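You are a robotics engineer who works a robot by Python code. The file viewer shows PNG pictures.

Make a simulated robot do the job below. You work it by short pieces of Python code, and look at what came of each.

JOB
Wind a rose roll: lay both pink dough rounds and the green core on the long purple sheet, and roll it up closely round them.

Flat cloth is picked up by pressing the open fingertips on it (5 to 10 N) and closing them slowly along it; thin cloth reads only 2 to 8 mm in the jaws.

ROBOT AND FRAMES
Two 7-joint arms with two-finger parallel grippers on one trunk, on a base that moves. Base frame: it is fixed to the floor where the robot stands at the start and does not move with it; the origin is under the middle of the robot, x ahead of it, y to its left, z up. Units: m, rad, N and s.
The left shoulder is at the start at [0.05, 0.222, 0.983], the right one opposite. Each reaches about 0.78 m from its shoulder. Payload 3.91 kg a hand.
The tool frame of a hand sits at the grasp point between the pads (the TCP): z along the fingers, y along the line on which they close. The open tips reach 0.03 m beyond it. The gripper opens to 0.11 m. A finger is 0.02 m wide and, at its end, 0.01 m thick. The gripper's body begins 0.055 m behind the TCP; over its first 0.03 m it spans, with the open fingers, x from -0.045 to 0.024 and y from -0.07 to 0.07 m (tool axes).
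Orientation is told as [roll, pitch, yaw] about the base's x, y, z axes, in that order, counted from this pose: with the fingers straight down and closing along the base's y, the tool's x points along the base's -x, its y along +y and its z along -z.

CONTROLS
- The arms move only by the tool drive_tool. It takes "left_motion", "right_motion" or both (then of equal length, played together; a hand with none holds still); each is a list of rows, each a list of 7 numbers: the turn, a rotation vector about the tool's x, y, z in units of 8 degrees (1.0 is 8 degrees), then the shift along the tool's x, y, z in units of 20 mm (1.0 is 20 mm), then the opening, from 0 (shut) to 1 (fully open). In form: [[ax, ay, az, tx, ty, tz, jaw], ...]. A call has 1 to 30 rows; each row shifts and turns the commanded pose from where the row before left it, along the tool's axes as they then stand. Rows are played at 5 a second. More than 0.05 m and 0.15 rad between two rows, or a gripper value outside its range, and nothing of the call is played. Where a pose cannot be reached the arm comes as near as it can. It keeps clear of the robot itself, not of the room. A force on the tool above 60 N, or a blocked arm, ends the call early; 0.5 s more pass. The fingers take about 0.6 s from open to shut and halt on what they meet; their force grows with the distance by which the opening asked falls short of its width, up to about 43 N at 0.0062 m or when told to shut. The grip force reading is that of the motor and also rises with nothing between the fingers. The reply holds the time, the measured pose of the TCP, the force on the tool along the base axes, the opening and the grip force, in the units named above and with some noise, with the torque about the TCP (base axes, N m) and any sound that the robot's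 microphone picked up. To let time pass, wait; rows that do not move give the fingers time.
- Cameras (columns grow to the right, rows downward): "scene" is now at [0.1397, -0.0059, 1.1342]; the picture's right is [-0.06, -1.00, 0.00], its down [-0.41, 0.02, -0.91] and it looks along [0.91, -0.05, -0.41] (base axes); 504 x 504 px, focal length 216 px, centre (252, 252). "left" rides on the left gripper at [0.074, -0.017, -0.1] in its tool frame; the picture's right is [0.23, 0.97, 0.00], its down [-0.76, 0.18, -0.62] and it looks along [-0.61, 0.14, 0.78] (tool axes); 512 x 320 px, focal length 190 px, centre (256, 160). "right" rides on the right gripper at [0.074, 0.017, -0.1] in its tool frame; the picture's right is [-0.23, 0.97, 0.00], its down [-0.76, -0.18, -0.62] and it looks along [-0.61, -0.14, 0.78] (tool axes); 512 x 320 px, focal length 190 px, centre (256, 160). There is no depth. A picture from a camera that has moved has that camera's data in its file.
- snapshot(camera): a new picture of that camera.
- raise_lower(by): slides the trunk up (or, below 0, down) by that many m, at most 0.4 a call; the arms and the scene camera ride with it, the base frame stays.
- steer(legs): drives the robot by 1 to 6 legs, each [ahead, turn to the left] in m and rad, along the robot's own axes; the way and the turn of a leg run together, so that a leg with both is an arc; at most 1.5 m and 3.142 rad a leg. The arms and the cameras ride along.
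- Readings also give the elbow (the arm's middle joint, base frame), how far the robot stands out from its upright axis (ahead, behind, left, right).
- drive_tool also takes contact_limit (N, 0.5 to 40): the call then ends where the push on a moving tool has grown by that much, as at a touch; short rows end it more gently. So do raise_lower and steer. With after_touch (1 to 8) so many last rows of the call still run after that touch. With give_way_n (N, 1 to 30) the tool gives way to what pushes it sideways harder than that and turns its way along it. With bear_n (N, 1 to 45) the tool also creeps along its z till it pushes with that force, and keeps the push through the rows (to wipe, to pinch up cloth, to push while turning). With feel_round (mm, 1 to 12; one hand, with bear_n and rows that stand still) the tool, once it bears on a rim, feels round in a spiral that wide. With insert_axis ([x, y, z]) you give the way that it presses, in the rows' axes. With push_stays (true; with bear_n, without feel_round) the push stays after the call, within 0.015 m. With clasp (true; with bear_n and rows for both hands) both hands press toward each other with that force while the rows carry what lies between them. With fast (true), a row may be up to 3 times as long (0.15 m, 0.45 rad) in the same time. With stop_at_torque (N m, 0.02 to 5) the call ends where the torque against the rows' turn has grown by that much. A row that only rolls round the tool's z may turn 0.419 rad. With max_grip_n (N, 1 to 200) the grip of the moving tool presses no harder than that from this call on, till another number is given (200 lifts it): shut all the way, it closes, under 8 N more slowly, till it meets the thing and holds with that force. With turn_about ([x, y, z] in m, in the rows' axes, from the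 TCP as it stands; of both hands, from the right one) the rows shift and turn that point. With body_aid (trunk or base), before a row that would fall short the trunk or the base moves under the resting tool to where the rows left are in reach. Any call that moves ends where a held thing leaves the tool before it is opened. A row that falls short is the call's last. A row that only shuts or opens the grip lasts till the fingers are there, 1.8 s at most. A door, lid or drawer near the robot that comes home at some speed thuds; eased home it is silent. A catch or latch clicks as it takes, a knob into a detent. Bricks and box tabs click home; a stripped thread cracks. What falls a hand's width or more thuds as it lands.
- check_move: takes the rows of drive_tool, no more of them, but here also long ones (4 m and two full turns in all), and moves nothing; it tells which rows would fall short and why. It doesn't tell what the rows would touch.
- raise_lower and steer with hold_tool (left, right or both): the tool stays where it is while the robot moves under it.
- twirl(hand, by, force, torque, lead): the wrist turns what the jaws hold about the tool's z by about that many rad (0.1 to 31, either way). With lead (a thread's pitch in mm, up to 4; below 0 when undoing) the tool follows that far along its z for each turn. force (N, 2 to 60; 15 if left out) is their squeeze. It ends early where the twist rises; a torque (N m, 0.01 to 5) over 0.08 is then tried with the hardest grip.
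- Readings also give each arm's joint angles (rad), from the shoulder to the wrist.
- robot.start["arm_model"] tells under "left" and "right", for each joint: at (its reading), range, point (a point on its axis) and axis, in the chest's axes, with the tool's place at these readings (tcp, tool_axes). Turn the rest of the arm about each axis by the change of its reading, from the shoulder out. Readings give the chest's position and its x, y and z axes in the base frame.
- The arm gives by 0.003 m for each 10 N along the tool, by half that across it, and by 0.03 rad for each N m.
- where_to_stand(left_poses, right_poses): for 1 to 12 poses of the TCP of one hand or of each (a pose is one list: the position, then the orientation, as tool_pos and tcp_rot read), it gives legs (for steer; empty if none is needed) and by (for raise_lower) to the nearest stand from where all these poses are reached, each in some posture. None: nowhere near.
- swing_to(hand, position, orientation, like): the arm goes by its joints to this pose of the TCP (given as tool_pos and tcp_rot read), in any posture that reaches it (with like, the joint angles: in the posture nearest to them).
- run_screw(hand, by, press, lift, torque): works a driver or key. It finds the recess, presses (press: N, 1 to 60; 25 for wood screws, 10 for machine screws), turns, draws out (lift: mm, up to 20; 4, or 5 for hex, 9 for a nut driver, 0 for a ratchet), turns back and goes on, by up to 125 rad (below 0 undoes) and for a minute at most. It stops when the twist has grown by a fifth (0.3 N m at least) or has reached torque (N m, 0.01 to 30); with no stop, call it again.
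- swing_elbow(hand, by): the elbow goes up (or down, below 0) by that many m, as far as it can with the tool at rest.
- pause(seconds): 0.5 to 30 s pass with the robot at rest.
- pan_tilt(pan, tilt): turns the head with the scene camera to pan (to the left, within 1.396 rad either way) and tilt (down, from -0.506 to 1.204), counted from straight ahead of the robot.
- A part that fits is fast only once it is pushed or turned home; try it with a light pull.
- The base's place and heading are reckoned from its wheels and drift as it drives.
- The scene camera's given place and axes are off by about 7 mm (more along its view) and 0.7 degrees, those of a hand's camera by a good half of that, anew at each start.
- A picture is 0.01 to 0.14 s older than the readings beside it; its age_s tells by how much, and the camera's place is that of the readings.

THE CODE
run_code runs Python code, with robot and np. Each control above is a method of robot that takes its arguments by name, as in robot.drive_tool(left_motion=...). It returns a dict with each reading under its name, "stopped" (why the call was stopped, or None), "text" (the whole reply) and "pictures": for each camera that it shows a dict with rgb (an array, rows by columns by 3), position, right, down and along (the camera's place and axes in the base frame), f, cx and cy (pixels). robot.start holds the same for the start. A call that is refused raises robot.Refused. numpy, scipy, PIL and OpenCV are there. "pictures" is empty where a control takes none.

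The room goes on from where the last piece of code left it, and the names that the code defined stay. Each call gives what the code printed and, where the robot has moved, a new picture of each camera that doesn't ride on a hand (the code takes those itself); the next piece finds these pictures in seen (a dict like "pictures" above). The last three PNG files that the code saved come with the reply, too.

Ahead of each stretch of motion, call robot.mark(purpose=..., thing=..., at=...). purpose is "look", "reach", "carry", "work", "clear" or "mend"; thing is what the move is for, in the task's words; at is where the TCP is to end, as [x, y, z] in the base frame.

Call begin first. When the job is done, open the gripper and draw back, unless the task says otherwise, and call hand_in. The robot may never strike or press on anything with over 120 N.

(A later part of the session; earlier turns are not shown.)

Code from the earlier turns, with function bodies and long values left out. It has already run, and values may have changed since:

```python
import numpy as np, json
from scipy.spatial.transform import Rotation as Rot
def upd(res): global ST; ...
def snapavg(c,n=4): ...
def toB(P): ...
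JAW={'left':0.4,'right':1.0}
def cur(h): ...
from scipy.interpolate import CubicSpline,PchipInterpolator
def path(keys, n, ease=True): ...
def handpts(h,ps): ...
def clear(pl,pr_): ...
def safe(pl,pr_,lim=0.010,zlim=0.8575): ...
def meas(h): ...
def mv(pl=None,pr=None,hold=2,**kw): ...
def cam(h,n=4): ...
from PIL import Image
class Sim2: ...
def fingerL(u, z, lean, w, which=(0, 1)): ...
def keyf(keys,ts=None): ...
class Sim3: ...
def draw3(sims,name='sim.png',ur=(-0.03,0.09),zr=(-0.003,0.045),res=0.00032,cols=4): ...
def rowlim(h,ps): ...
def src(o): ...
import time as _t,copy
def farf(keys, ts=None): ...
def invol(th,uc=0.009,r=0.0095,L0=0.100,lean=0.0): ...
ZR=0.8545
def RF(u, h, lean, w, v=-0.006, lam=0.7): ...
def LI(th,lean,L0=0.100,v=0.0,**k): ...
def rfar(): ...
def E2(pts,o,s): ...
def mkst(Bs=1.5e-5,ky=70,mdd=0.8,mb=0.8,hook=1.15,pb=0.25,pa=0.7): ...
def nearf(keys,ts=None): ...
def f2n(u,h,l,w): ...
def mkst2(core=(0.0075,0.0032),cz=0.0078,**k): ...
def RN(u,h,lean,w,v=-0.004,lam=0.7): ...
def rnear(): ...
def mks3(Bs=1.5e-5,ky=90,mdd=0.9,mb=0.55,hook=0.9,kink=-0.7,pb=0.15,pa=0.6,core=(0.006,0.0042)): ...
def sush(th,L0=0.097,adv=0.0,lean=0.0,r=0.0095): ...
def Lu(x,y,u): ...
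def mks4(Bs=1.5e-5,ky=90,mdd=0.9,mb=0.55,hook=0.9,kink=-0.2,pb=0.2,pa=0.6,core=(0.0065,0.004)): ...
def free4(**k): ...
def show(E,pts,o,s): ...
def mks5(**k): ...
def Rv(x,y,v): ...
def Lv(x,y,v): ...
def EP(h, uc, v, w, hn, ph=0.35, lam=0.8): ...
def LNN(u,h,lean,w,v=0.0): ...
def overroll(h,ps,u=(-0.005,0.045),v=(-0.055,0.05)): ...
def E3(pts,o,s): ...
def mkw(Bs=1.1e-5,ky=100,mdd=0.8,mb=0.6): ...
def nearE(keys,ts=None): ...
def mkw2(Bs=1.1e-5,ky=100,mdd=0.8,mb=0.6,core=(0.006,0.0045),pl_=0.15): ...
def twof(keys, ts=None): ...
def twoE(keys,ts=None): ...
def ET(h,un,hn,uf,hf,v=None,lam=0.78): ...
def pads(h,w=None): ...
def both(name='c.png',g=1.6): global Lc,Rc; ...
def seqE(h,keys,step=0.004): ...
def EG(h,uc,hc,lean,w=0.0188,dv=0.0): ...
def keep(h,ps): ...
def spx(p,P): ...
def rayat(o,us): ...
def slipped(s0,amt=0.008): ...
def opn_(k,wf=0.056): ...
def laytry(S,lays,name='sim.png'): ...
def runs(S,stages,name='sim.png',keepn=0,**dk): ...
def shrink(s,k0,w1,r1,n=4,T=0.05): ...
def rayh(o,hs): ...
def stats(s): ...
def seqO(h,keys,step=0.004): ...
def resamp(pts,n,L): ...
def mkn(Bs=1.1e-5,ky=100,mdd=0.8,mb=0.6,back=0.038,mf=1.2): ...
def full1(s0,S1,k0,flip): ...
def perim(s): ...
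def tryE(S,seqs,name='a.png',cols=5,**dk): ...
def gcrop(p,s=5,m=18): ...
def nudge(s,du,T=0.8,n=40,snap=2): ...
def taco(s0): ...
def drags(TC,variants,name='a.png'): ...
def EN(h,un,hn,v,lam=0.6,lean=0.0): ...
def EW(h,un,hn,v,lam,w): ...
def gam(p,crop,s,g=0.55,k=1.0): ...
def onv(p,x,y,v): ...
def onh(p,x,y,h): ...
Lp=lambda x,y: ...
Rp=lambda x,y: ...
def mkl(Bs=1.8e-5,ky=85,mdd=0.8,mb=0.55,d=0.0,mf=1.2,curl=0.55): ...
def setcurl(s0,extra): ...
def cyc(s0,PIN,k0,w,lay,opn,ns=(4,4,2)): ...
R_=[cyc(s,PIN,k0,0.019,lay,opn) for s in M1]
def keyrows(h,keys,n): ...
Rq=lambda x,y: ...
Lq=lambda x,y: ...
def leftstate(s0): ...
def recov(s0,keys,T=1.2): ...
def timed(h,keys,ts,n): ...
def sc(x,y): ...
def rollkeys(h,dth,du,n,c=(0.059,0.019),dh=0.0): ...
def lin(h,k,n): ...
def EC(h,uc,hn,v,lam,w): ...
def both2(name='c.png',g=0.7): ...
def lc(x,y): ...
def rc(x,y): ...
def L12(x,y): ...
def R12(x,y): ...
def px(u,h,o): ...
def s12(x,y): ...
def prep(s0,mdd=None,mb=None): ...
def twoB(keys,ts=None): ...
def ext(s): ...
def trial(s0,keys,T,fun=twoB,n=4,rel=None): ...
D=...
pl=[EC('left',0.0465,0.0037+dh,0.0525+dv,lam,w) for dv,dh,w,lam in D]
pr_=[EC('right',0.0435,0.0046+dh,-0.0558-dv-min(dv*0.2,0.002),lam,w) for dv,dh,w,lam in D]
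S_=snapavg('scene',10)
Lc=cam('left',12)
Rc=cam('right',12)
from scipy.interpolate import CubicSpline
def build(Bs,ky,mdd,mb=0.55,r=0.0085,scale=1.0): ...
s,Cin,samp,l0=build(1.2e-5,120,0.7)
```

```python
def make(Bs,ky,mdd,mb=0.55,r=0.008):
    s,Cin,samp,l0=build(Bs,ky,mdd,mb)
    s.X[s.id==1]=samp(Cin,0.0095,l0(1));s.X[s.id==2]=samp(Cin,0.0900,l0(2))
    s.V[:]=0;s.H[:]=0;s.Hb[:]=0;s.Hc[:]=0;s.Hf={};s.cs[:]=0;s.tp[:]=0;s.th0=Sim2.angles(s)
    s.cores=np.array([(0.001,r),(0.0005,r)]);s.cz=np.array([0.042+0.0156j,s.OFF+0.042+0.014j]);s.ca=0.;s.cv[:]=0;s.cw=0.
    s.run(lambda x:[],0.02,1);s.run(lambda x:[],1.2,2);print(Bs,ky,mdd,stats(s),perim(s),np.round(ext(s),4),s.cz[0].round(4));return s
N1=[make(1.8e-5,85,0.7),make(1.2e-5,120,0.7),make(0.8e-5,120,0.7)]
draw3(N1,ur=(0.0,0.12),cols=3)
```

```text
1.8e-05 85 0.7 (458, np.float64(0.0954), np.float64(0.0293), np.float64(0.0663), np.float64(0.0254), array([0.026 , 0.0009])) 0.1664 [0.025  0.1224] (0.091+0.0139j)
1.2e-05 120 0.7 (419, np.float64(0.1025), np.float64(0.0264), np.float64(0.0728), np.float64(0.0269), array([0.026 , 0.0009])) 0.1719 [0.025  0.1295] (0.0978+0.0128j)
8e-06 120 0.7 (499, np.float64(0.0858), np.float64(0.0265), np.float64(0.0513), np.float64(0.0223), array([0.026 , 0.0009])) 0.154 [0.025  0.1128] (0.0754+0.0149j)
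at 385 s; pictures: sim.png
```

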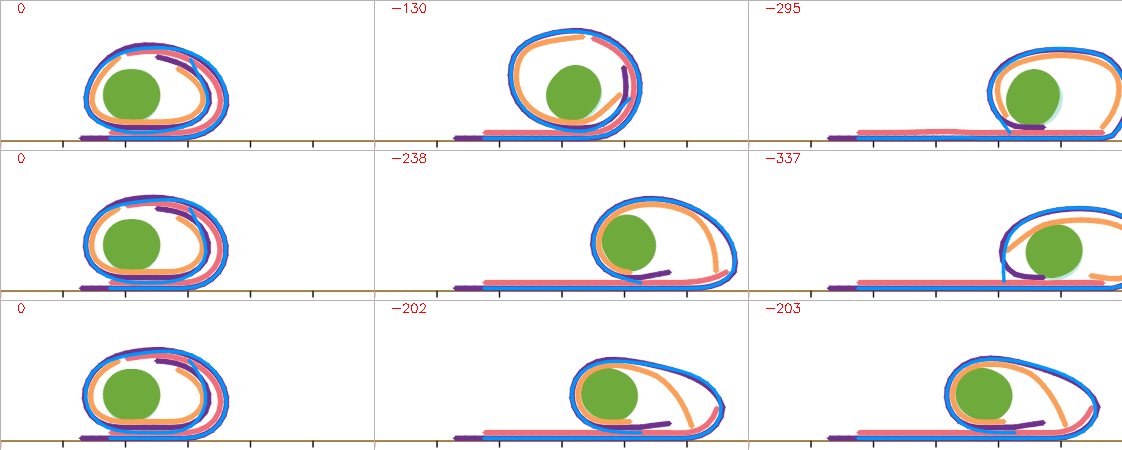

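```python
def edges(p,rows):
    a=np.array(p['rgb'],float);m=(a[...,0]+a[...,2])/2-a[...,1];out=[]
    for r in rows:
        x=m[r-1:r+2,200:320].mean(0);lo=np.median(x[:15]);hi=np.percentile(x,88);f=np.clip((x-lo)/(hi-lo)*1.4-0.2,0,1);k=np.nonzero(f>0.9)[0];c=(k[0]+k[-1])//2
        out.append((round(200+c-f[:c].sum(),2),round(200+c+f[c:].sum(),2)))
    return out
L0,R0=snapavg('left',8),snapavg('right',8);print(edges(L0,[60,78,96]),edges(R0,[56,72,88]))
res=upd(robot.pause(seconds=8));print(res['clock'])
L1,R1=snapavg('left',8),snapavg('right',8);print(edges(L1,[60,78,96]),edges(R1,[56,72,88]))
S_=snapavg('scene',10);Lc=cam('left',6);Rc=cam('right',6)
gam(S_,(182,155,282,225),13,g=0.7).save('s.png');both2()
```

```text
[(np.float64(240.02), np.float64(277.26)), (np.float64(236.16), np.float64(275.99)), (np.float64(233.99), np.float64(272.84))] [(np.float64(238.24), np.float64(274.58)), (np.float64(238.18), np.float64(278.91)), (np.float64(239.85), np.float64(281.83))]
393.4
[(np.float64(239.81), np.float64(277.01)), (np.float64(235.92), np.float64(275.84)), (np.float64(233.76), np.float64(272.62))] [(np.float64(238.3), np.float64(274.9)), (np.float64(238.24), np.float64(279.11)), (np.float64(239.82), np.float64(281.99))]
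at 393 s; pictures: scene, s.png, c.png
```

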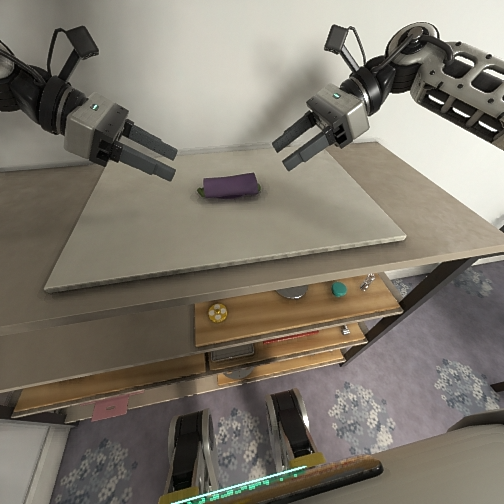

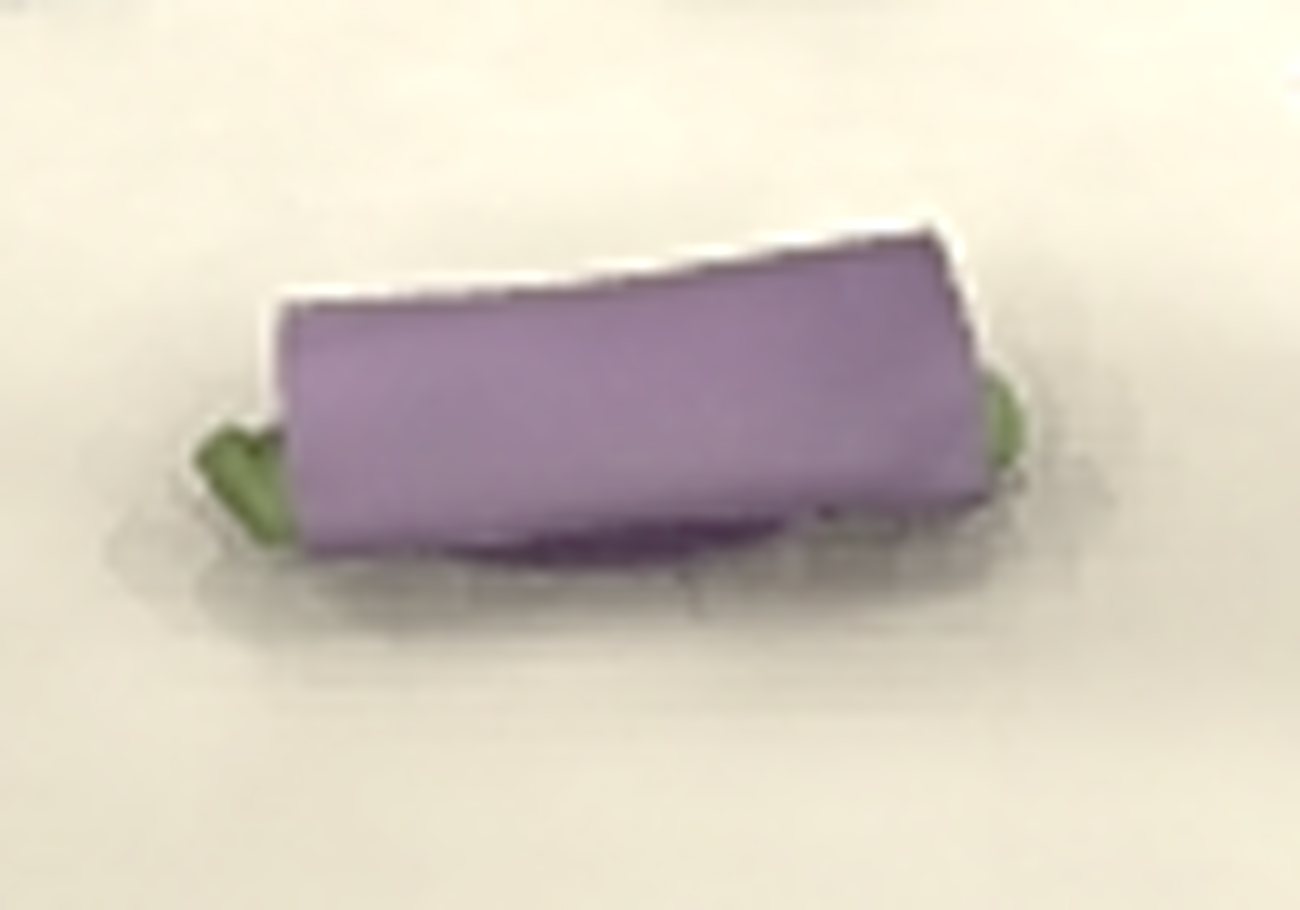

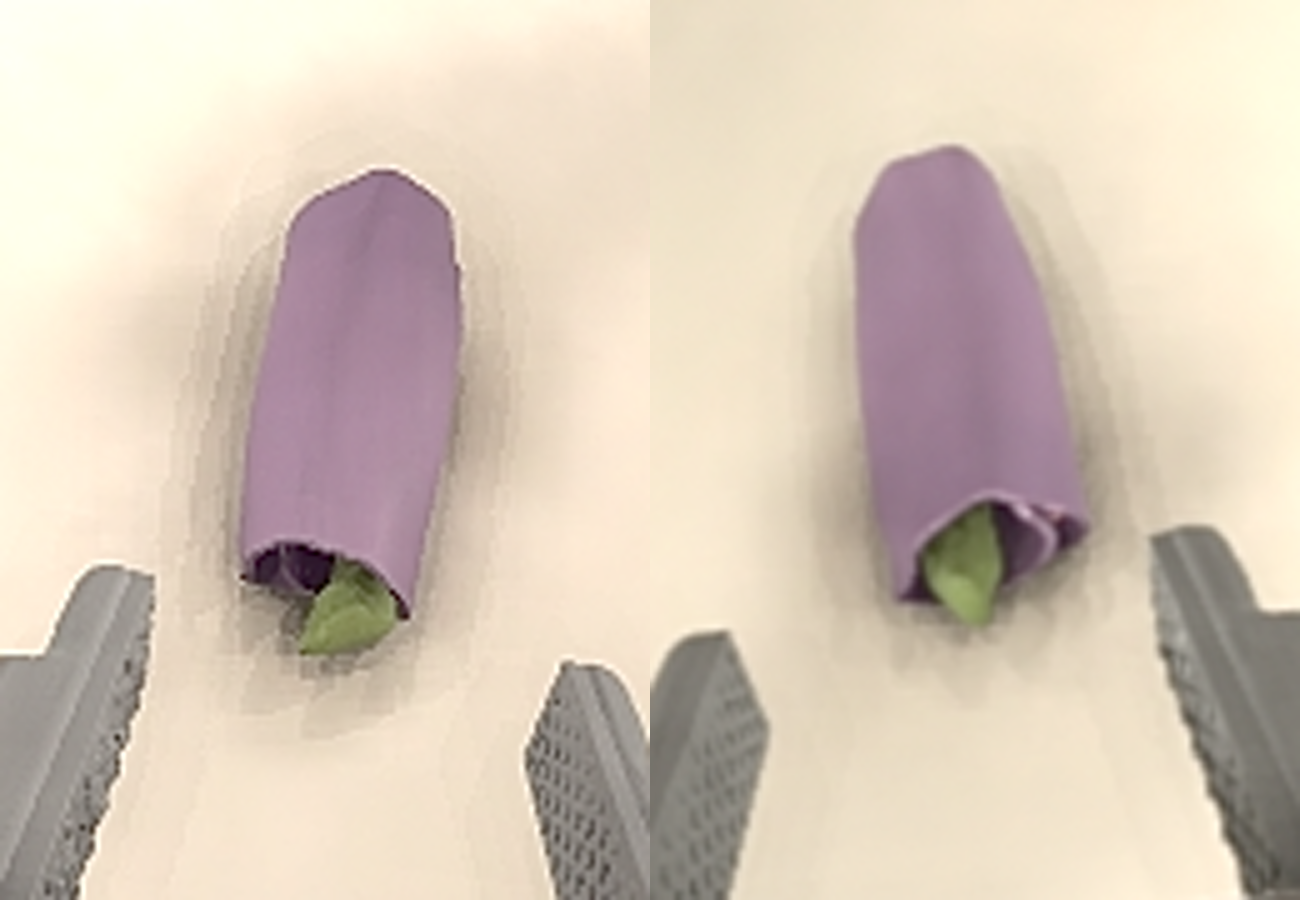

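```python
def make2(Bs,ky,mdd,mb=0.55,pre=0.35,core=(0.0035,0.0066)):
    s,Cin,samp,l0=build(Bs,ky,mdd,mb)
    s.X[s.id==1]=samp(Cin,0.0095,l0(1));s.X[s.id==2]=samp(Cin,0.0900,l0(2))
    s.V[:]=0;s.H[:]=0;s.Hb[:]=0;s.Hc[:]=0;s.Hf={};s.cs[:]=0;s.th0=Sim2.angles(s);s.tp[:]=0
    k3=s.id[s.bn]==3;s.tp[k3]=pre*s.th0[k3];s.tp[~k3]=pre*0.4*s.th0[~k3]
    s.cores=np.array([core,core]);s.cz=np.array([0.042+0.0142j,s.OFF+0.042+0.0126j]);s.ca=0.;s.cv[:]=0;s.cw=0.
    s.run(lambda x:[],0.8,1);print(Bs,ky,mdd,stats(s),perim(s),np.round(ext(s),4),s.cz[0].round(4));return s
N2=[make2(1.2e-5,120,0.7),make2(1.2e-5,120,0.7,pre=0.6),make2(1.8e-5,85,0.5,pre=0.7)]
draw3(N2,ur=(0.0,0.12),cols=1)
```

```text
1.2e-05 120 0.7 (508, np.float64(0.0767), np.float64(0.0317), np.float64(0.0485), np.float64(0.0213), array([0.026 , 0.0009])) 0.1482 [0.025  0.1037] (0.0729+0.0136j)
1.2e-05 120 0.7 (538, np.float64(0.0512), np.float64(0.0299), np.float64(0.0328), np.float64(0.0201), array([0.026 , 0.0009])) 0.1269 [0.025  0.0782] (0.0444+0.0142j)
1.8e-05 85 0.5 (541, np.float64(0.0491), np.float64(0.0315), np.float64(0.0313), np.float64(0.02), array([0.026 , 0.0009])) 0.1257 [0.025  0.0761] (0.0438+0.014j)
at 393 s; pictures: sim.png
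```

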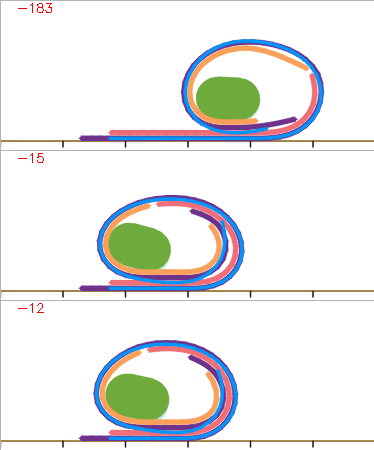

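```python
def oneB(keys,ts=None,which=1,sl=(0,1)):
    # keys: pad edge (u,h), lean ; which=1: far finger (pad faces the robot), 0: near finger
    f=keyf(keys,ts)
    def g(x):
        u,h_,ln=f(x);q=fingerL(u,h_,ln,0.0,which=(which,));return [z+o for o in sl for z in q]
    return g
def rep(s,t=''): st=stats(s);print(t,'turns',st[0],'w %.4f top %.4f rmax %.4f rmean %.4f'%st[1:5],'tip',st[5],'P',perim(s),'ext',np.round(ext(s),4),'core',s.cz[0].round(4))
T2=[]
for s0 in N2[1:]:
  for du in (0.016,0.026):
    s=copy.deepcopy(s0);s.snaps=[];a,b=ext(s)
    s.run(oneB([(b+0.001,0.008,0),(b-du*0.5,0.008+du*0.3,0),(b-du,0.008+du*0.55,0)]),1.0,2);rep(s,'held')
    s.run(oneB([(b-du,0.008+du*0.55,0),(b-du+0.012,0.02+du*0.55,0),(b-du+0.02,0.06,0)]),0.6,1);s.run(lambda x:[],0.6,1);rep(s,'free');T2.append(s)
draw3(T2,ur=(-0.01,0.10),cols=4)
```

```text
held turns 613 w 0.0463 top 0.0280 rmax 0.0252 rmean 0.0168 tip [0.026  0.0009] P 0.1204 ext [0.0184 0.0668] core (0.0411+0.0136j)
free turns 548 w 0.0464 top 0.0303 rmax 0.0301 rmean 0.0193 tip [0.026  0.0009] P 0.124 ext [0.025  0.0734] core (0.0424+0.0135j)
held turns 631 w 0.0462 top 0.0287 rmax 0.0235 rmean 0.0166 tip [0.0259 0.0009] P 0.1192 ext [0.0123 0.0605] core (0.0368+0.014j)
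free turns 551 w 0.0458 top 0.0303 rmax 0.0296 rmean 0.0191 tip [0.026  0.0009] P 0.1237 ext [0.025  0.0727] core (0.0421+0.0135j)
held turns 616 w 0.0470 top 0.0286 rmax 0.0242 rmean 0.0168 tip [0.0258 0.001 ] P 0.121 ext [0.0157 0.0647] core (0.0397+0.0134j)
free turns 552 w 0.0447 top 0.0307 rmax 0.0289 rmean 0.0190 tip [0.0259 0.0009] P 0.124 ext [0.0239 0.0706] core (0.0407+0.0135j)
held turns 619 w 0.0488 top 0.0279 rmax 0.0246 rmean 0.0170 tip [0.0258 0.0008] P 0.1233 ext [0.0074 0.0582] core (0.0329+0.0133j)
free turns 541 w 0.0463 top 0.0307 rmax 0.0301 rmean 0.0194 tip [0.0259 0.0009] P 0.1246 ext [0.0199 0.0682] core (0.0371+0.0135j)
at 393 s; pictures: sim.png
```

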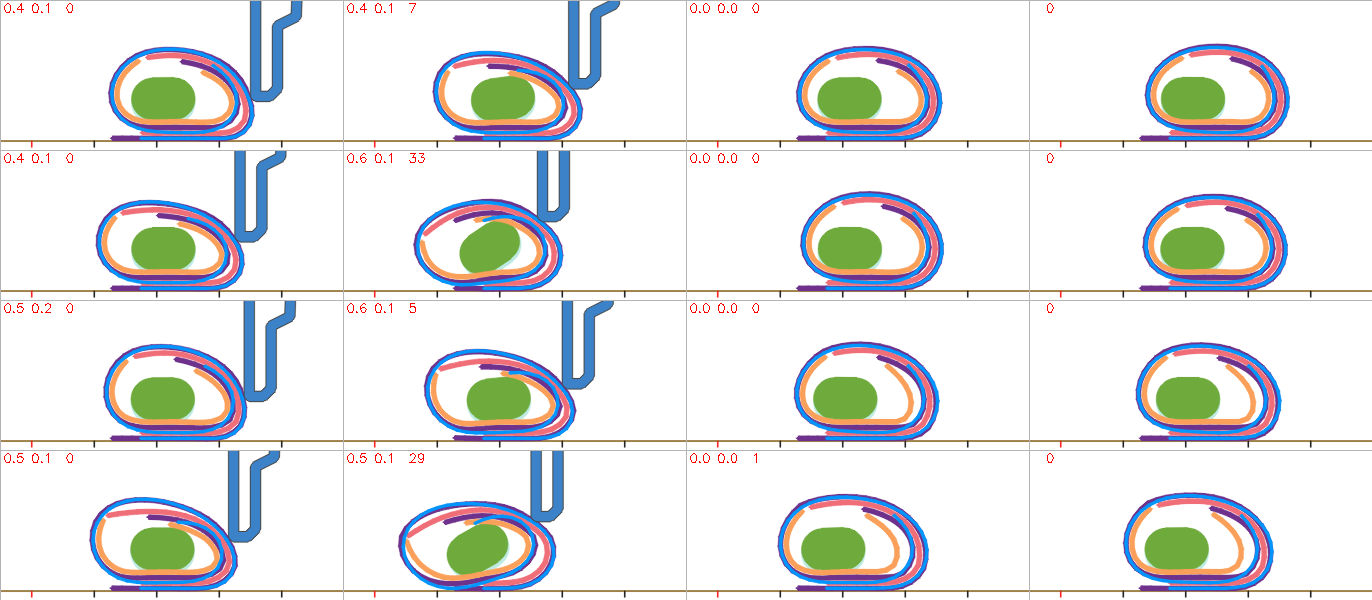

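```python
T3=[]
for s0 in N2[1:]:
  for ln in (0.0,-0.5):
    s=copy.deepcopy(s0);s.snaps=[];a,b=ext(s);Z0=(s.X[:2,0]+1j*s.X[:2,1]).copy()
    K=[(a+0.002,0.003,ln),(a+0.012,0.004,ln),(a+0.022,0.004,ln),(a+0.034,0.004,ln)]
    s.run(oneB(K,which=0),1.8,3,pin=lambda x:Z0);rep(s,'held')
    s.run(lambda x:[],0.5,1);rep(s,'free');T3.append(s)
draw3(T3,ur=(0.015,0.125),cols=4)
```

```text
held turns 590 w 0.0673 top 0.0296 rmax 0.0477 rmean 0.0186 tip [0.0263 0.0009] P 0.1342 ext [0.0253 0.0947] core (0.0723+0.0139j)
free turns 578 w 0.0635 top 0.0299 rmax 0.0421 rmean 0.0186 tip [0.0291 0.0009] P 0.1302 ext [0.0281 0.0937] core (0.0691+0.0141j)
held turns 585 w 0.0692 top 0.0281 rmax 0.0526 rmean 0.0189 tip [0.0263 0.0009] P 0.1376 ext [0.0253 0.0965] core (0.0773+0.0139j)
free turns 570 w 0.0663 top 0.0281 rmax 0.0467 rmean 0.0187 tip [0.0288 0.0009] P 0.133 ext [0.0278 0.096 ] core (0.0737+0.0136j)
held turns 595 w 0.0677 top 0.0294 rmax 0.0492 rmean 0.0186 tip [0.0262 0.0009] P 0.1339 ext [0.0252 0.0949] core (0.0737+0.014j)
free turns 578 w 0.0653 top 0.0298 rmax 0.0442 rmean 0.0187 tip [0.0283 0.0009] P 0.1302 ext [0.0273 0.0946] core (0.0706+0.0136j)
held turns 596 w 0.0676 top 0.0298 rmax 0.0508 rmean 0.0186 tip [0.0263 0.0009] P 0.1358 ext [0.0253 0.0949] core (0.0753+0.0144j)
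free turns 572 w 0.0642 top 0.0308 rmax 0.0440 rmean 0.0186 tip [0.0287 0.0009] P 0.1304 ext [0.0277 0.0939] core (0.0708+0.0135j)
at 393 s; pictures: sim.png
```

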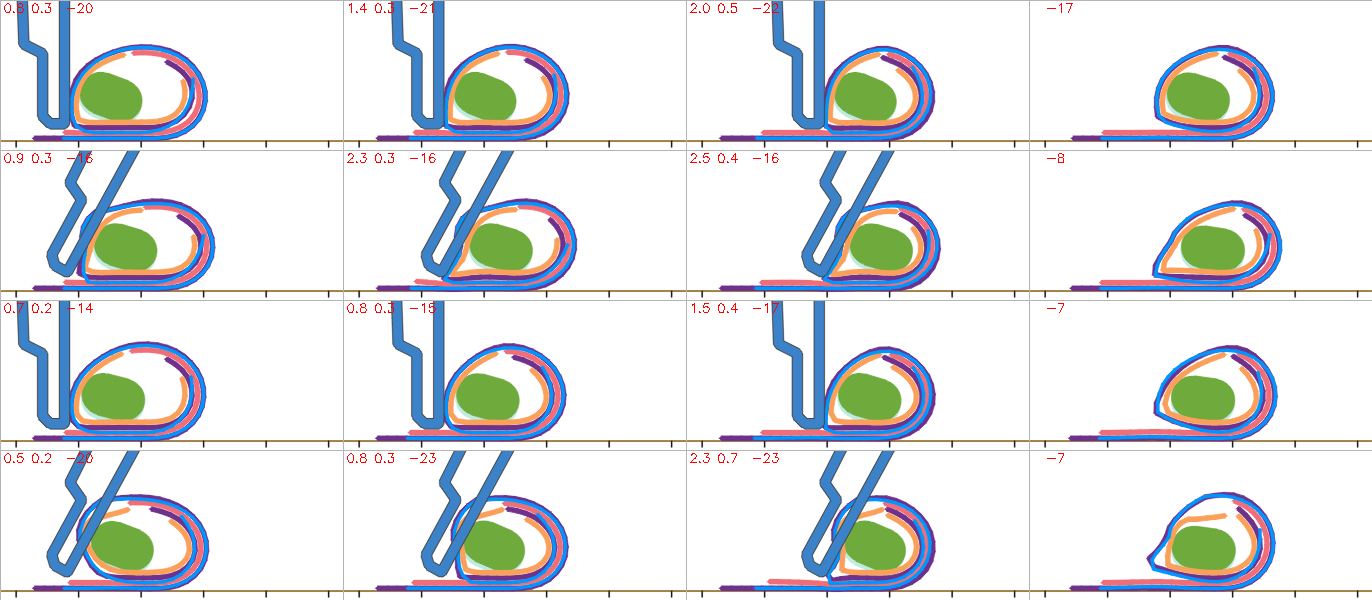

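```python
def ext2(s):
    Z=s.X[s.id==0];Z=Z[Z[:,1]>0.004];return Z[:,0].min()-0.001,Z[:,0].max()+0.001
def fwd(s0,du,h0=0.008,k=0.4):
    s=copy.deepcopy(s0);s.snaps=[];a,b=ext2(s)
    s.run(oneB([(b+0.001,h0,0),(b-du*0.5,h0+du*k*0.55,0),(b-du,h0+du*k,0)]),1.4,2);rep(s,'held')
    s.run(oneB([(b-du,h0+du*k,0),(b-du+0.012,h0+0.012+du*k,0),(b-du+0.02,0.06,0)]),0.6,1);s.run(lambda x:[],0.8,1);rep(s,'free');return s
T4=[fwd(s0,du) for s0 in (T3[0],T3[2]) for du in (0.04,0.05)]
draw3(T4,ur=(0.0,0.11),cols=4)
```

```text
held turns 670 w 0.0434 top 0.0308 rmax 0.0282 rmean 0.0159 tip [0.0181 0.0009] P 0.1122 ext [0.0171 0.0625] core (0.0426+0.0149j)
free turns 504 w 0.0900 top 0.0290 rmax 0.0686 rmean 0.0238 tip [0.0182 0.0009] P 0.1541 ext [0.0172 0.1092] core (0.0857+0.0135j)
held turns 692 w 0.0372 top 0.0307 rmax 0.0233 rmean 0.0155 tip [0.0192 0.0009] P 0.1082 ext [0.0178 0.057 ] core (0.0376+0.0153j)
free turns 502 w 0.0909 top 0.0286 rmax 0.0684 rmean 0.0239 tip [0.0192 0.0009] P 0.1544 ext [0.0182 0.1111] core (0.0865+0.0135j)
held turns 643 w 0.0436 top 0.0317 rmax 0.0241 rmean 0.0166 tip [0.025  0.0011] P 0.1209 ext [0.0218 0.0674] core (0.0429+0.0148j)
free turns 554 w 0.0539 top 0.0315 rmax 0.0290 rmean 0.0189 tip [0.0251 0.0009] P 0.1272 ext [0.0241 0.08  ] core (0.0511+0.0135j)
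held turns 656 w 0.0443 top 0.0309 rmax 0.0236 rmean 0.0164 tip [0.0258 0.0011] P 0.1179 ext [0.0157 0.062 ] core (0.0377+0.0152j)
free turns 560 w 0.0550 top 0.0314 rmax 0.0298 rmean 0.0188 tip [0.0259 0.0009] P 0.1284 ext [0.0249 0.0818] core (0.0529+0.0135j)
at 393 s; pictures: sim.png
```

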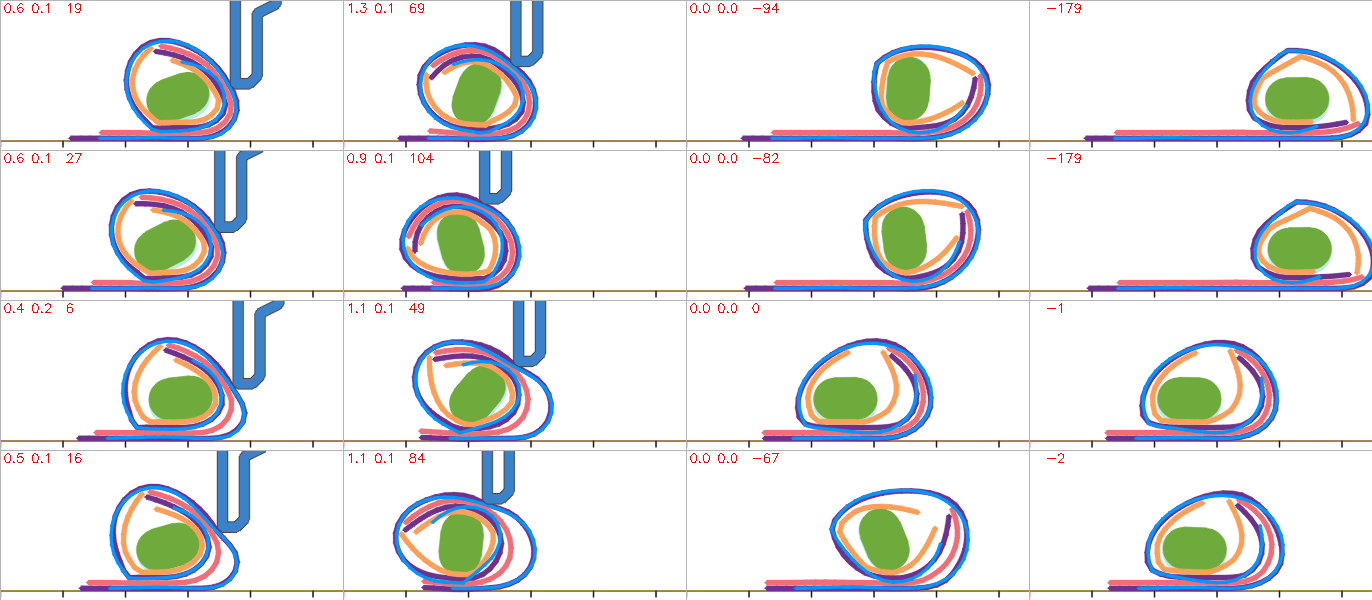

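```python
def twoM(keys,ts=None):
    return twof(keys,ts)
def trial2(s0,keys,T,fun=twoB,n=3,rel=((-0.008,0.002,0.006,0.003),(-0.025,0.008,0.018,0.008)),Tr=0.9):
    s=copy.deepcopy(s0);s.snaps=[];K=np.array(keys,float)
    s.run(fun(K),T,n);rep(s,' held')
    s.run(fun(np.r_[K[-1:],K[-1:]+rel]),Tr,1);s.run(lambda x:[],0.7,1);rep(s,' free');return s
T5=[]
for s0 in N2[1:]:
    a,b=ext2(s0);print(a,b)
    T5.append(trial2(s0,[(0.018,0.004,0.079,0.004),(0.018,0.004,0.068,0.008),(0.024,0.004,0.060,0.010),(0.026,0.003,0.058,0.0035)],1.6))
    T5.append(trial2(s0,[(0.022,0.014,0.079,0.014),(0.024,0.014,0.066,0.016),(0.028,0.012,0.060,0.014),(0.028,0.005,0.059,0.0045)],1.6))
draw3(T5,ur=(0.0,0.095),cols=5)
```

```text
0.030750376716141448 0.0782019916035793
 held turns 592 w 0.0405 top 0.0330 rmax 0.0271 rmean 0.0163 tip [0.0225 0.0011] P 0.1204 ext [0.0215 0.064 ] core (0.0381+0.0133j)
 free turns 597 w 0.0441 top 0.0298 rmax 0.0288 rmean 0.0169 tip [0.0221 0.001 ] P 0.1214 ext [0.0185 0.0646] core (0.0369+0.0137j)
 held turns 572 w 0.0446 top 0.0270 rmax 0.0300 rmean 0.0161 tip [0.0261 0.0007] P 0.1202 ext [0.0245 0.0711] core (0.0419+0.0128j)
 free turns 575 w 0.0456 top 0.0281 rmax 0.0324 rmean 0.0173 tip [0.0261 0.001 ] P 0.1208 ext [0.0245 0.0721] core (0.0406+0.0136j)
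0.02963325813653425 0.07614421650716409
 held turns 600 w 0.0407 top 0.0343 rmax 0.0255 rmean 0.0164 tip [0.021  0.0011] P 0.1244 ext [0.02   0.0627] core (0.0385+0.0134j)
 free turns 603 w 0.0414 top 0.0321 rmax 0.0263 rmean 0.0168 tip [0.0208 0.001 ] P 0.1235 ext [0.0198 0.0632] core (0.0381+0.0137j)
 held turns 571 w 0.0442 top 0.0265 rmax 0.0298 rmean 0.0161 tip [0.0261 0.0006] P 0.1188 ext [0.0243 0.0705] core (0.0413+0.0128j)
 free turns 577 w 0.0457 top 0.0273 rmax 0.0323 rmean 0.0170 tip [0.026 0.001] P 0.1194 ext [0.0239 0.0716] core (0.0398+0.0134j)
at 393 s; pictures: sim.png
```

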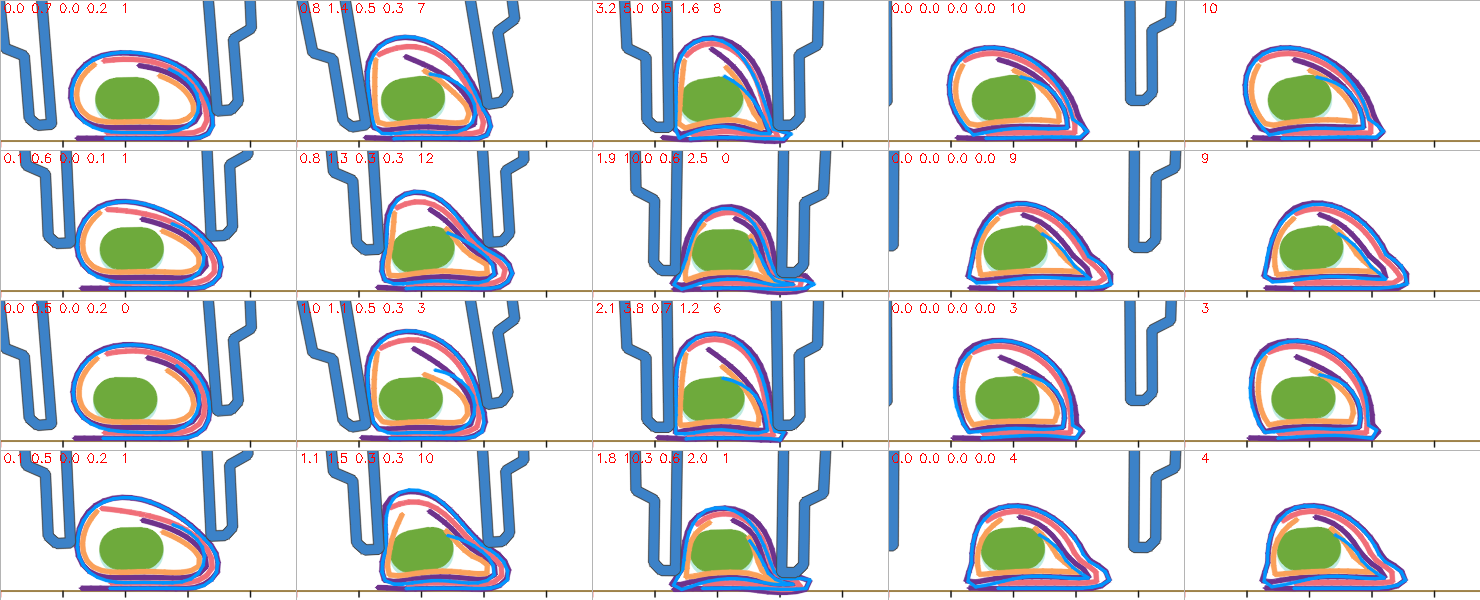

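```python
VARS={'A':[(0.016,0.004,0.077,0.004),(0.016,0.004,0.067,0.008),(0.022,0.004,0.059,0.010),(0.025,0.003,0.057,0.0035)],
'B':[(0.016,0.006,0.077,0.006),(0.016,0.006,0.067,0.010),(0.022,0.006,0.059,0.012),(0.025,0.006,0.057,0.0065)],
'C':[(0.012,0.006,0.077,0.005),(0.012,0.006,0.066,0.010),(0.016,0.006,0.056,0.014),(0.022,0.005,0.054,0.0050)],
'D':[(0.016,0.004,0.077,0.003),(0.016,0.004,0.068,0.004),(0.021,0.004,0.061,0.004),(0.025,0.003,0.056,0.0035)]}
T6={}
for nm,K in VARS.items():
    for i,s0 in enumerate((T2[0],T2[2])):
        print(nm,i);T6[nm,i]=trial2(s0,K,1.4,fun=twoM if nm=='B' else twoB,Tr=0.7)
draw3(list(T6.values()),ur=(0.0,0.085),zr=(-0.003,0.04),cols=5)
```

```text
A 0
 held turns 593 w 0.0383 top 0.0326 rmax 0.0263 rmean 0.0161 tip [0.0232 0.0007] P 0.1196 ext [0.0222 0.0625] core (0.0389+0.0146j)
 free turns 601 w 0.0410 top 0.0312 rmax 0.0270 rmean 0.0168 tip [0.0228 0.0009] P 0.1211 ext [0.02  0.063] core (0.0376+0.0137j)
A 1
 held turns 593 w 0.0382 top 0.0337 rmax 0.0264 rmean 0.0163 tip [0.0229 0.0009] P 0.1202 ext [0.0219 0.0621] core (0.0375+0.0135j)
 free turns 599 w 0.0428 top 0.0305 rmax 0.0275 rmean 0.0168 tip [0.0227 0.0009] P 0.1213 ext [0.0179 0.0627] core (0.0366+0.0137j)
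B 0
 held turns 591 w 0.0388 top 0.0327 rmax 0.0263 rmean 0.0162 tip [0.0239 0.0009] P 0.1204 ext [0.0229 0.0636] core (0.0391+0.0135j)
 free turns 591 w 0.0417 top 0.0297 rmax 0.0274 rmean 0.0172 tip [0.0238 0.0009] P 0.1209 ext [0.0207 0.0644] core (0.0384+0.0137j)
B 1
 held turns 584 w 0.0385 top 0.0331 rmax 0.0273 rmean 0.0165 tip [0.0258 0.0008] P 0.1213 ext [0.0238 0.0643] core (0.038+0.0134j)
 free turns 587 w 0.0432 top 0.0304 rmax 0.0287 rmean 0.0173 tip [0.0257 0.0009] P 0.1222 ext [0.0199 0.0651] core (0.0374+0.0137j)
C 0
 held turns 591 w 0.0392 top 0.0317 rmax 0.0272 rmean 0.0159 tip [0.0215 0.0007] P 0.118 ext [0.0198 0.061 ] core (0.0357+0.0136j)
 free turns 599 w 0.0426 top 0.0291 rmax 0.0283 rmean 0.0167 tip [0.0212 0.0009] P 0.1186 ext [0.0166 0.0612] core (0.0345+0.0137j)
C 1
 held turns 609 w 0.0388 top 0.0326 rmax 0.0262 rmean 0.0160 tip [0.022  0.0008] P 0.12 ext [0.0196 0.0604] core (0.0354+0.0135j)
 free turns 618 w 0.0445 top 0.0287 rmax 0.0271 rmean 0.0164 tip [0.0218 0.0009] P 0.1198 ext [0.0146 0.0611] core (0.0349+0.0135j)
D 0
 held turns 593 w 0.0385 top 0.0351 rmax 0.0251 rmean 0.0163 tip [0.0203 0.0011] P 0.1226 ext [0.0193 0.0598] core (0.0373+0.0137j)
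 free turns 600 w 0.0399 top 0.0327 rmax 0.0258 rmean 0.0169 tip [0.0195 0.001 ] P 0.1223 ext [0.0185 0.0604] core (0.0366+0.0138j)
D 1
 held turns 593 w 0.0369 top 0.0357 rmax 0.0237 rmean 0.0163 tip [0.0215 0.0009] P 0.1221 ext [0.0205 0.0594] core (0.0375+0.014j)
 free turns 602 w 0.0391 top 0.0336 rmax 0.0247 rmean 0.0170 tip [0.0211 0.0009] P 0.1239 ext [0.0201 0.0612] core (0.038+0.0138j)
at 393 s; pictures: sim.png
```

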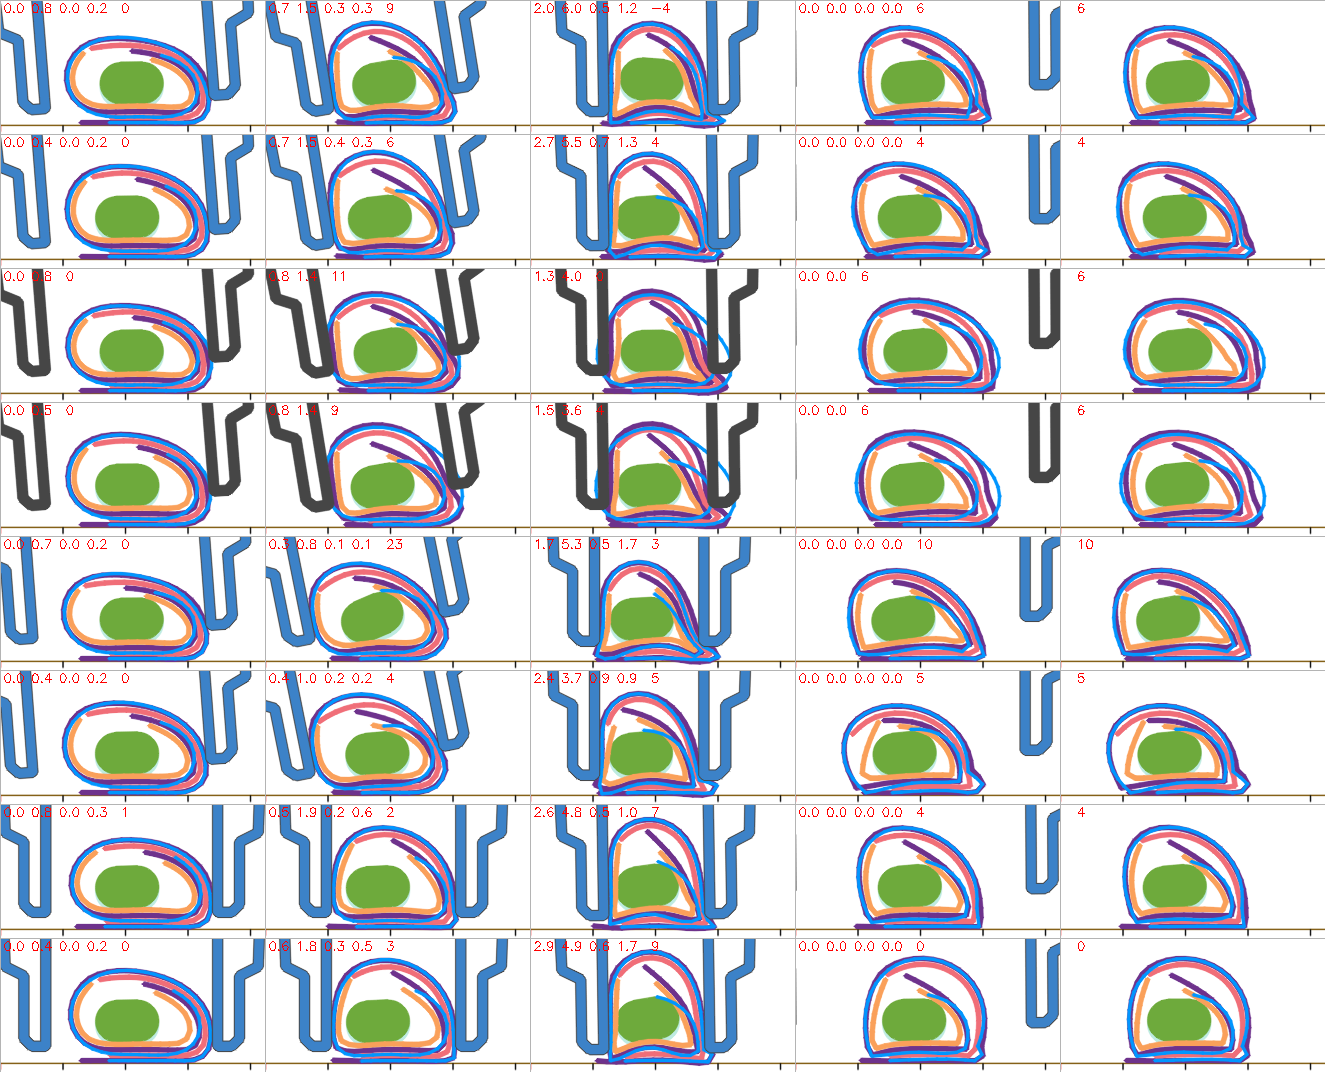

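```python
VL,VR=0.020,-0.024;LAM=0.69
def E4(h,un,hn,uf,hf): return ET(h,un,hn,uf,hf,lam=LAM)
kl=[cur('left'),EC('left',0.049,0.028,0.052,0.81,0.062),E4('left',0.018,0.0035,0.080,0.0025)]
kr=[cur('right'),EC('right',0.049,0.028,-0.057,0.81,0.062),E4('right',0.018,0.0035,0.080,0.0025)]
pl=keep('left',path(kl,10));pr_=keep('right',path(kr,10))
print(JAW,rowlim('left',pl),rowlim('right',pr_))
safe(pl,pr_,0.008,0.8550)
sq=[E4('left',0.025,0.0035,0.056,0.0025)],[E4('right',0.025,0.0035,0.056,0.0025)]
print(clear(sq[0][0],sq[1][0]))
for a in (handpts('left',pl[-1]),handpts('right',pr_[-1])):
    b=toB(a);hi=b[b[:,2]>ZR+0.06];print(np.abs(hi[:,1]+0.002).min(),b[:,0].max())
```

```text
Traceback (most recent call last):
  File "code349", line 1, in EC
    def EC(h,uc,hn,v,lam,w): return EW(h,uc-w/2,hn,v,lam,w)
                                    ~~^^^^^^^^^^^^^^^^^^^^^
  File "code317", line 2, in EW
    p,Rm,j=SP(h,un+w/2,v,w,lam=lam,zt=ZR+DZ[h]+hn,ph0=0.0);return (p,Rm,j)
           ~~^^^^^^^^^^^^^^^^^^^^^^^^^^^^^^^^^^^^^^^^^^^^^
  File "code173", line 5, in SP
    R1=Rot.from_rotvec([0,-ph0,0]).as_matrix()@Rot.from_rotvec([-lam if h=='left' else lam,0,0]).as_matrix()@Rw(np.pi/2 if h=='left' else -np.pi/2,0,0)
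                                                                                                             ~~^^^^^^^^^^^^^^^^^^^^^^^^^^^^^^^^^^^^^^^^
  File "code6", line 26, in Rw
    return (Rot.from_euler('x',roll)*Rot.from_euler('y',pitch)*Rot.from_euler('z',yaw)).as_matrix()@R0
           ~~~~~~~~~~~~~~~~~~~~~~~~~~~~~~~~~~~~~~~~~~~~~~~~~~~~~~~~~~~~~~~~~~~~~~~~~~~~~~~~~~~~~~~~^~~
ValueError: matmul: Input operand 1 does not have enough dimensions (has 0, gufunc core with signature (n?,k),(k,m?)->(n?,m?) requires 1)
at 393 s; pictures: none, as the robot has not moved
```

```python
R0=np.diag([-1.,1.,-1.])
for h,c_ in (('left',EC('left',0.0465,0.0587,0.0945,0.95,0.062)),('right',EC('right',0.0435,0.0596,-0.0998,0.95,0.062))):
    P_,Rm_=meas(h);print(h,(c_[0]-P_).round(4),Rot.from_matrix(c_[1]@Rm_.T).as_rotvec().round(4))
kl=[cur('left'),EC('left',0.049,0.028,0.052,0.81,0.062),E4('left',0.018,0.0035,0.080,0.0025)]
kr=[cur('right'),EC('right',0.049,0.028,-0.057,0.81,0.062),E4('right',0.018,0.0035,0.080,0.0025)]
pl=keep('left',path(kl,10));pr_=keep('right',path(kr,10))
print(JAW,rowlim('left',pl),rowlim('right',pr_))
safe(pl,pr_,0.008,0.8550)
sq=[E4('left',0.025,0.0035,0.056,0.0025)],[E4('right',0.025,0.0035,0.056,0.0025)]
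print(clear(sq[0][0],sq[1][0]))
for a in (handpts('left',pl[-1]),handpts('right',pr_[-1])):
    b=toB(a);hi=b[b[:,2]>ZR+0.06];print(np.abs(hi[:,1]+0.002).min(),b[:,0].max())
```

```text
left [-0.0001  0.0014  0.0007] [ 0.0018 -0.0011 -0.0012]
right [0.0001 0.0017 0.0014] [-0.0009 -0.0039 -0.0007]
{'left': 0.5636363636363636, 'right': 0.5636363636363636} (np.float64(0.034), np.float64(0.0124)) (np.float64(0.034), np.float64(0.0127))
clearance 0.0147 lowest 0.8562 every row is in reach
(0.0147, array([ 0.056, -0.009,  0.869]), 0.856)
0.015591720596395424 0.1210709514444829
0.015591720596395417 0.12107095144448286
at 393 s; pictures: scene
```

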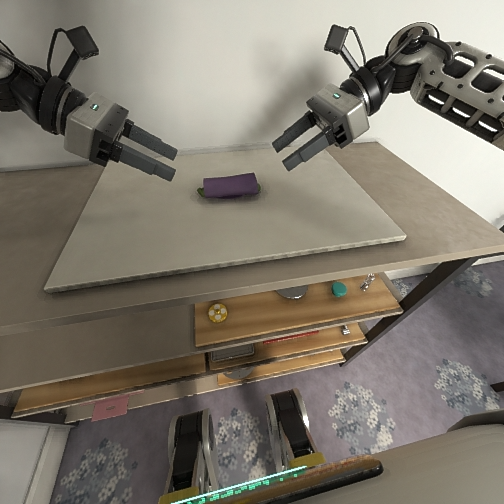

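```python
robot.mark(purpose='reach',thing='rose roll: fingers astride its middle',at=[float(x) for x in pl[-1][0]])
res=mv(pl,pr_,hold=1)
S_=snapavg('scene',10);Lc=cam('left',6);Rc=cam('right',6)
gam(S_,(182,155,282,225),13,g=0.7).save('s.png')
def both3(name='c.png',g=0.7):
    im=Image.new('RGB',(1300,900));im.paste(gam(Lc,(185,30,315,210),5,g=g,k=0.9),(0,0));im.paste(gam(Rc,(197,30,327,210),5,g=g,k=0.9),(650,0));im.save(name)
def lc3(x,y): return (Lc,185+x/5,30+y/5)
def rc3(x,y): return (Rc,197+(x-650)/5,30+y/5)
both3();print(pads('left'),pads('right'))
```

```text
t 396.0 stopped None
left residual [ 0.0011 -0.0002 -0.0011]
left F [ 0.25  0.37 -0.2 ] w 0.0626
right residual [-0.      0.001  -0.0017]
right F [-0.62  0.59 -0.4 ] w 0.0623
pad edge [0.0181 0.013  0.8641] tipL [0.0494 0.013  0.8636] tipR [ 0.0491 -0.0168  0.8627]
[[0.0183, 0.02, 0.0031], [0.0803, 0.02, 0.0021]] [[0.018, -0.0237, 0.003], [0.08, -0.0237, 0.002]]
at 396 s; pictures: scene, s.png, c.png
```

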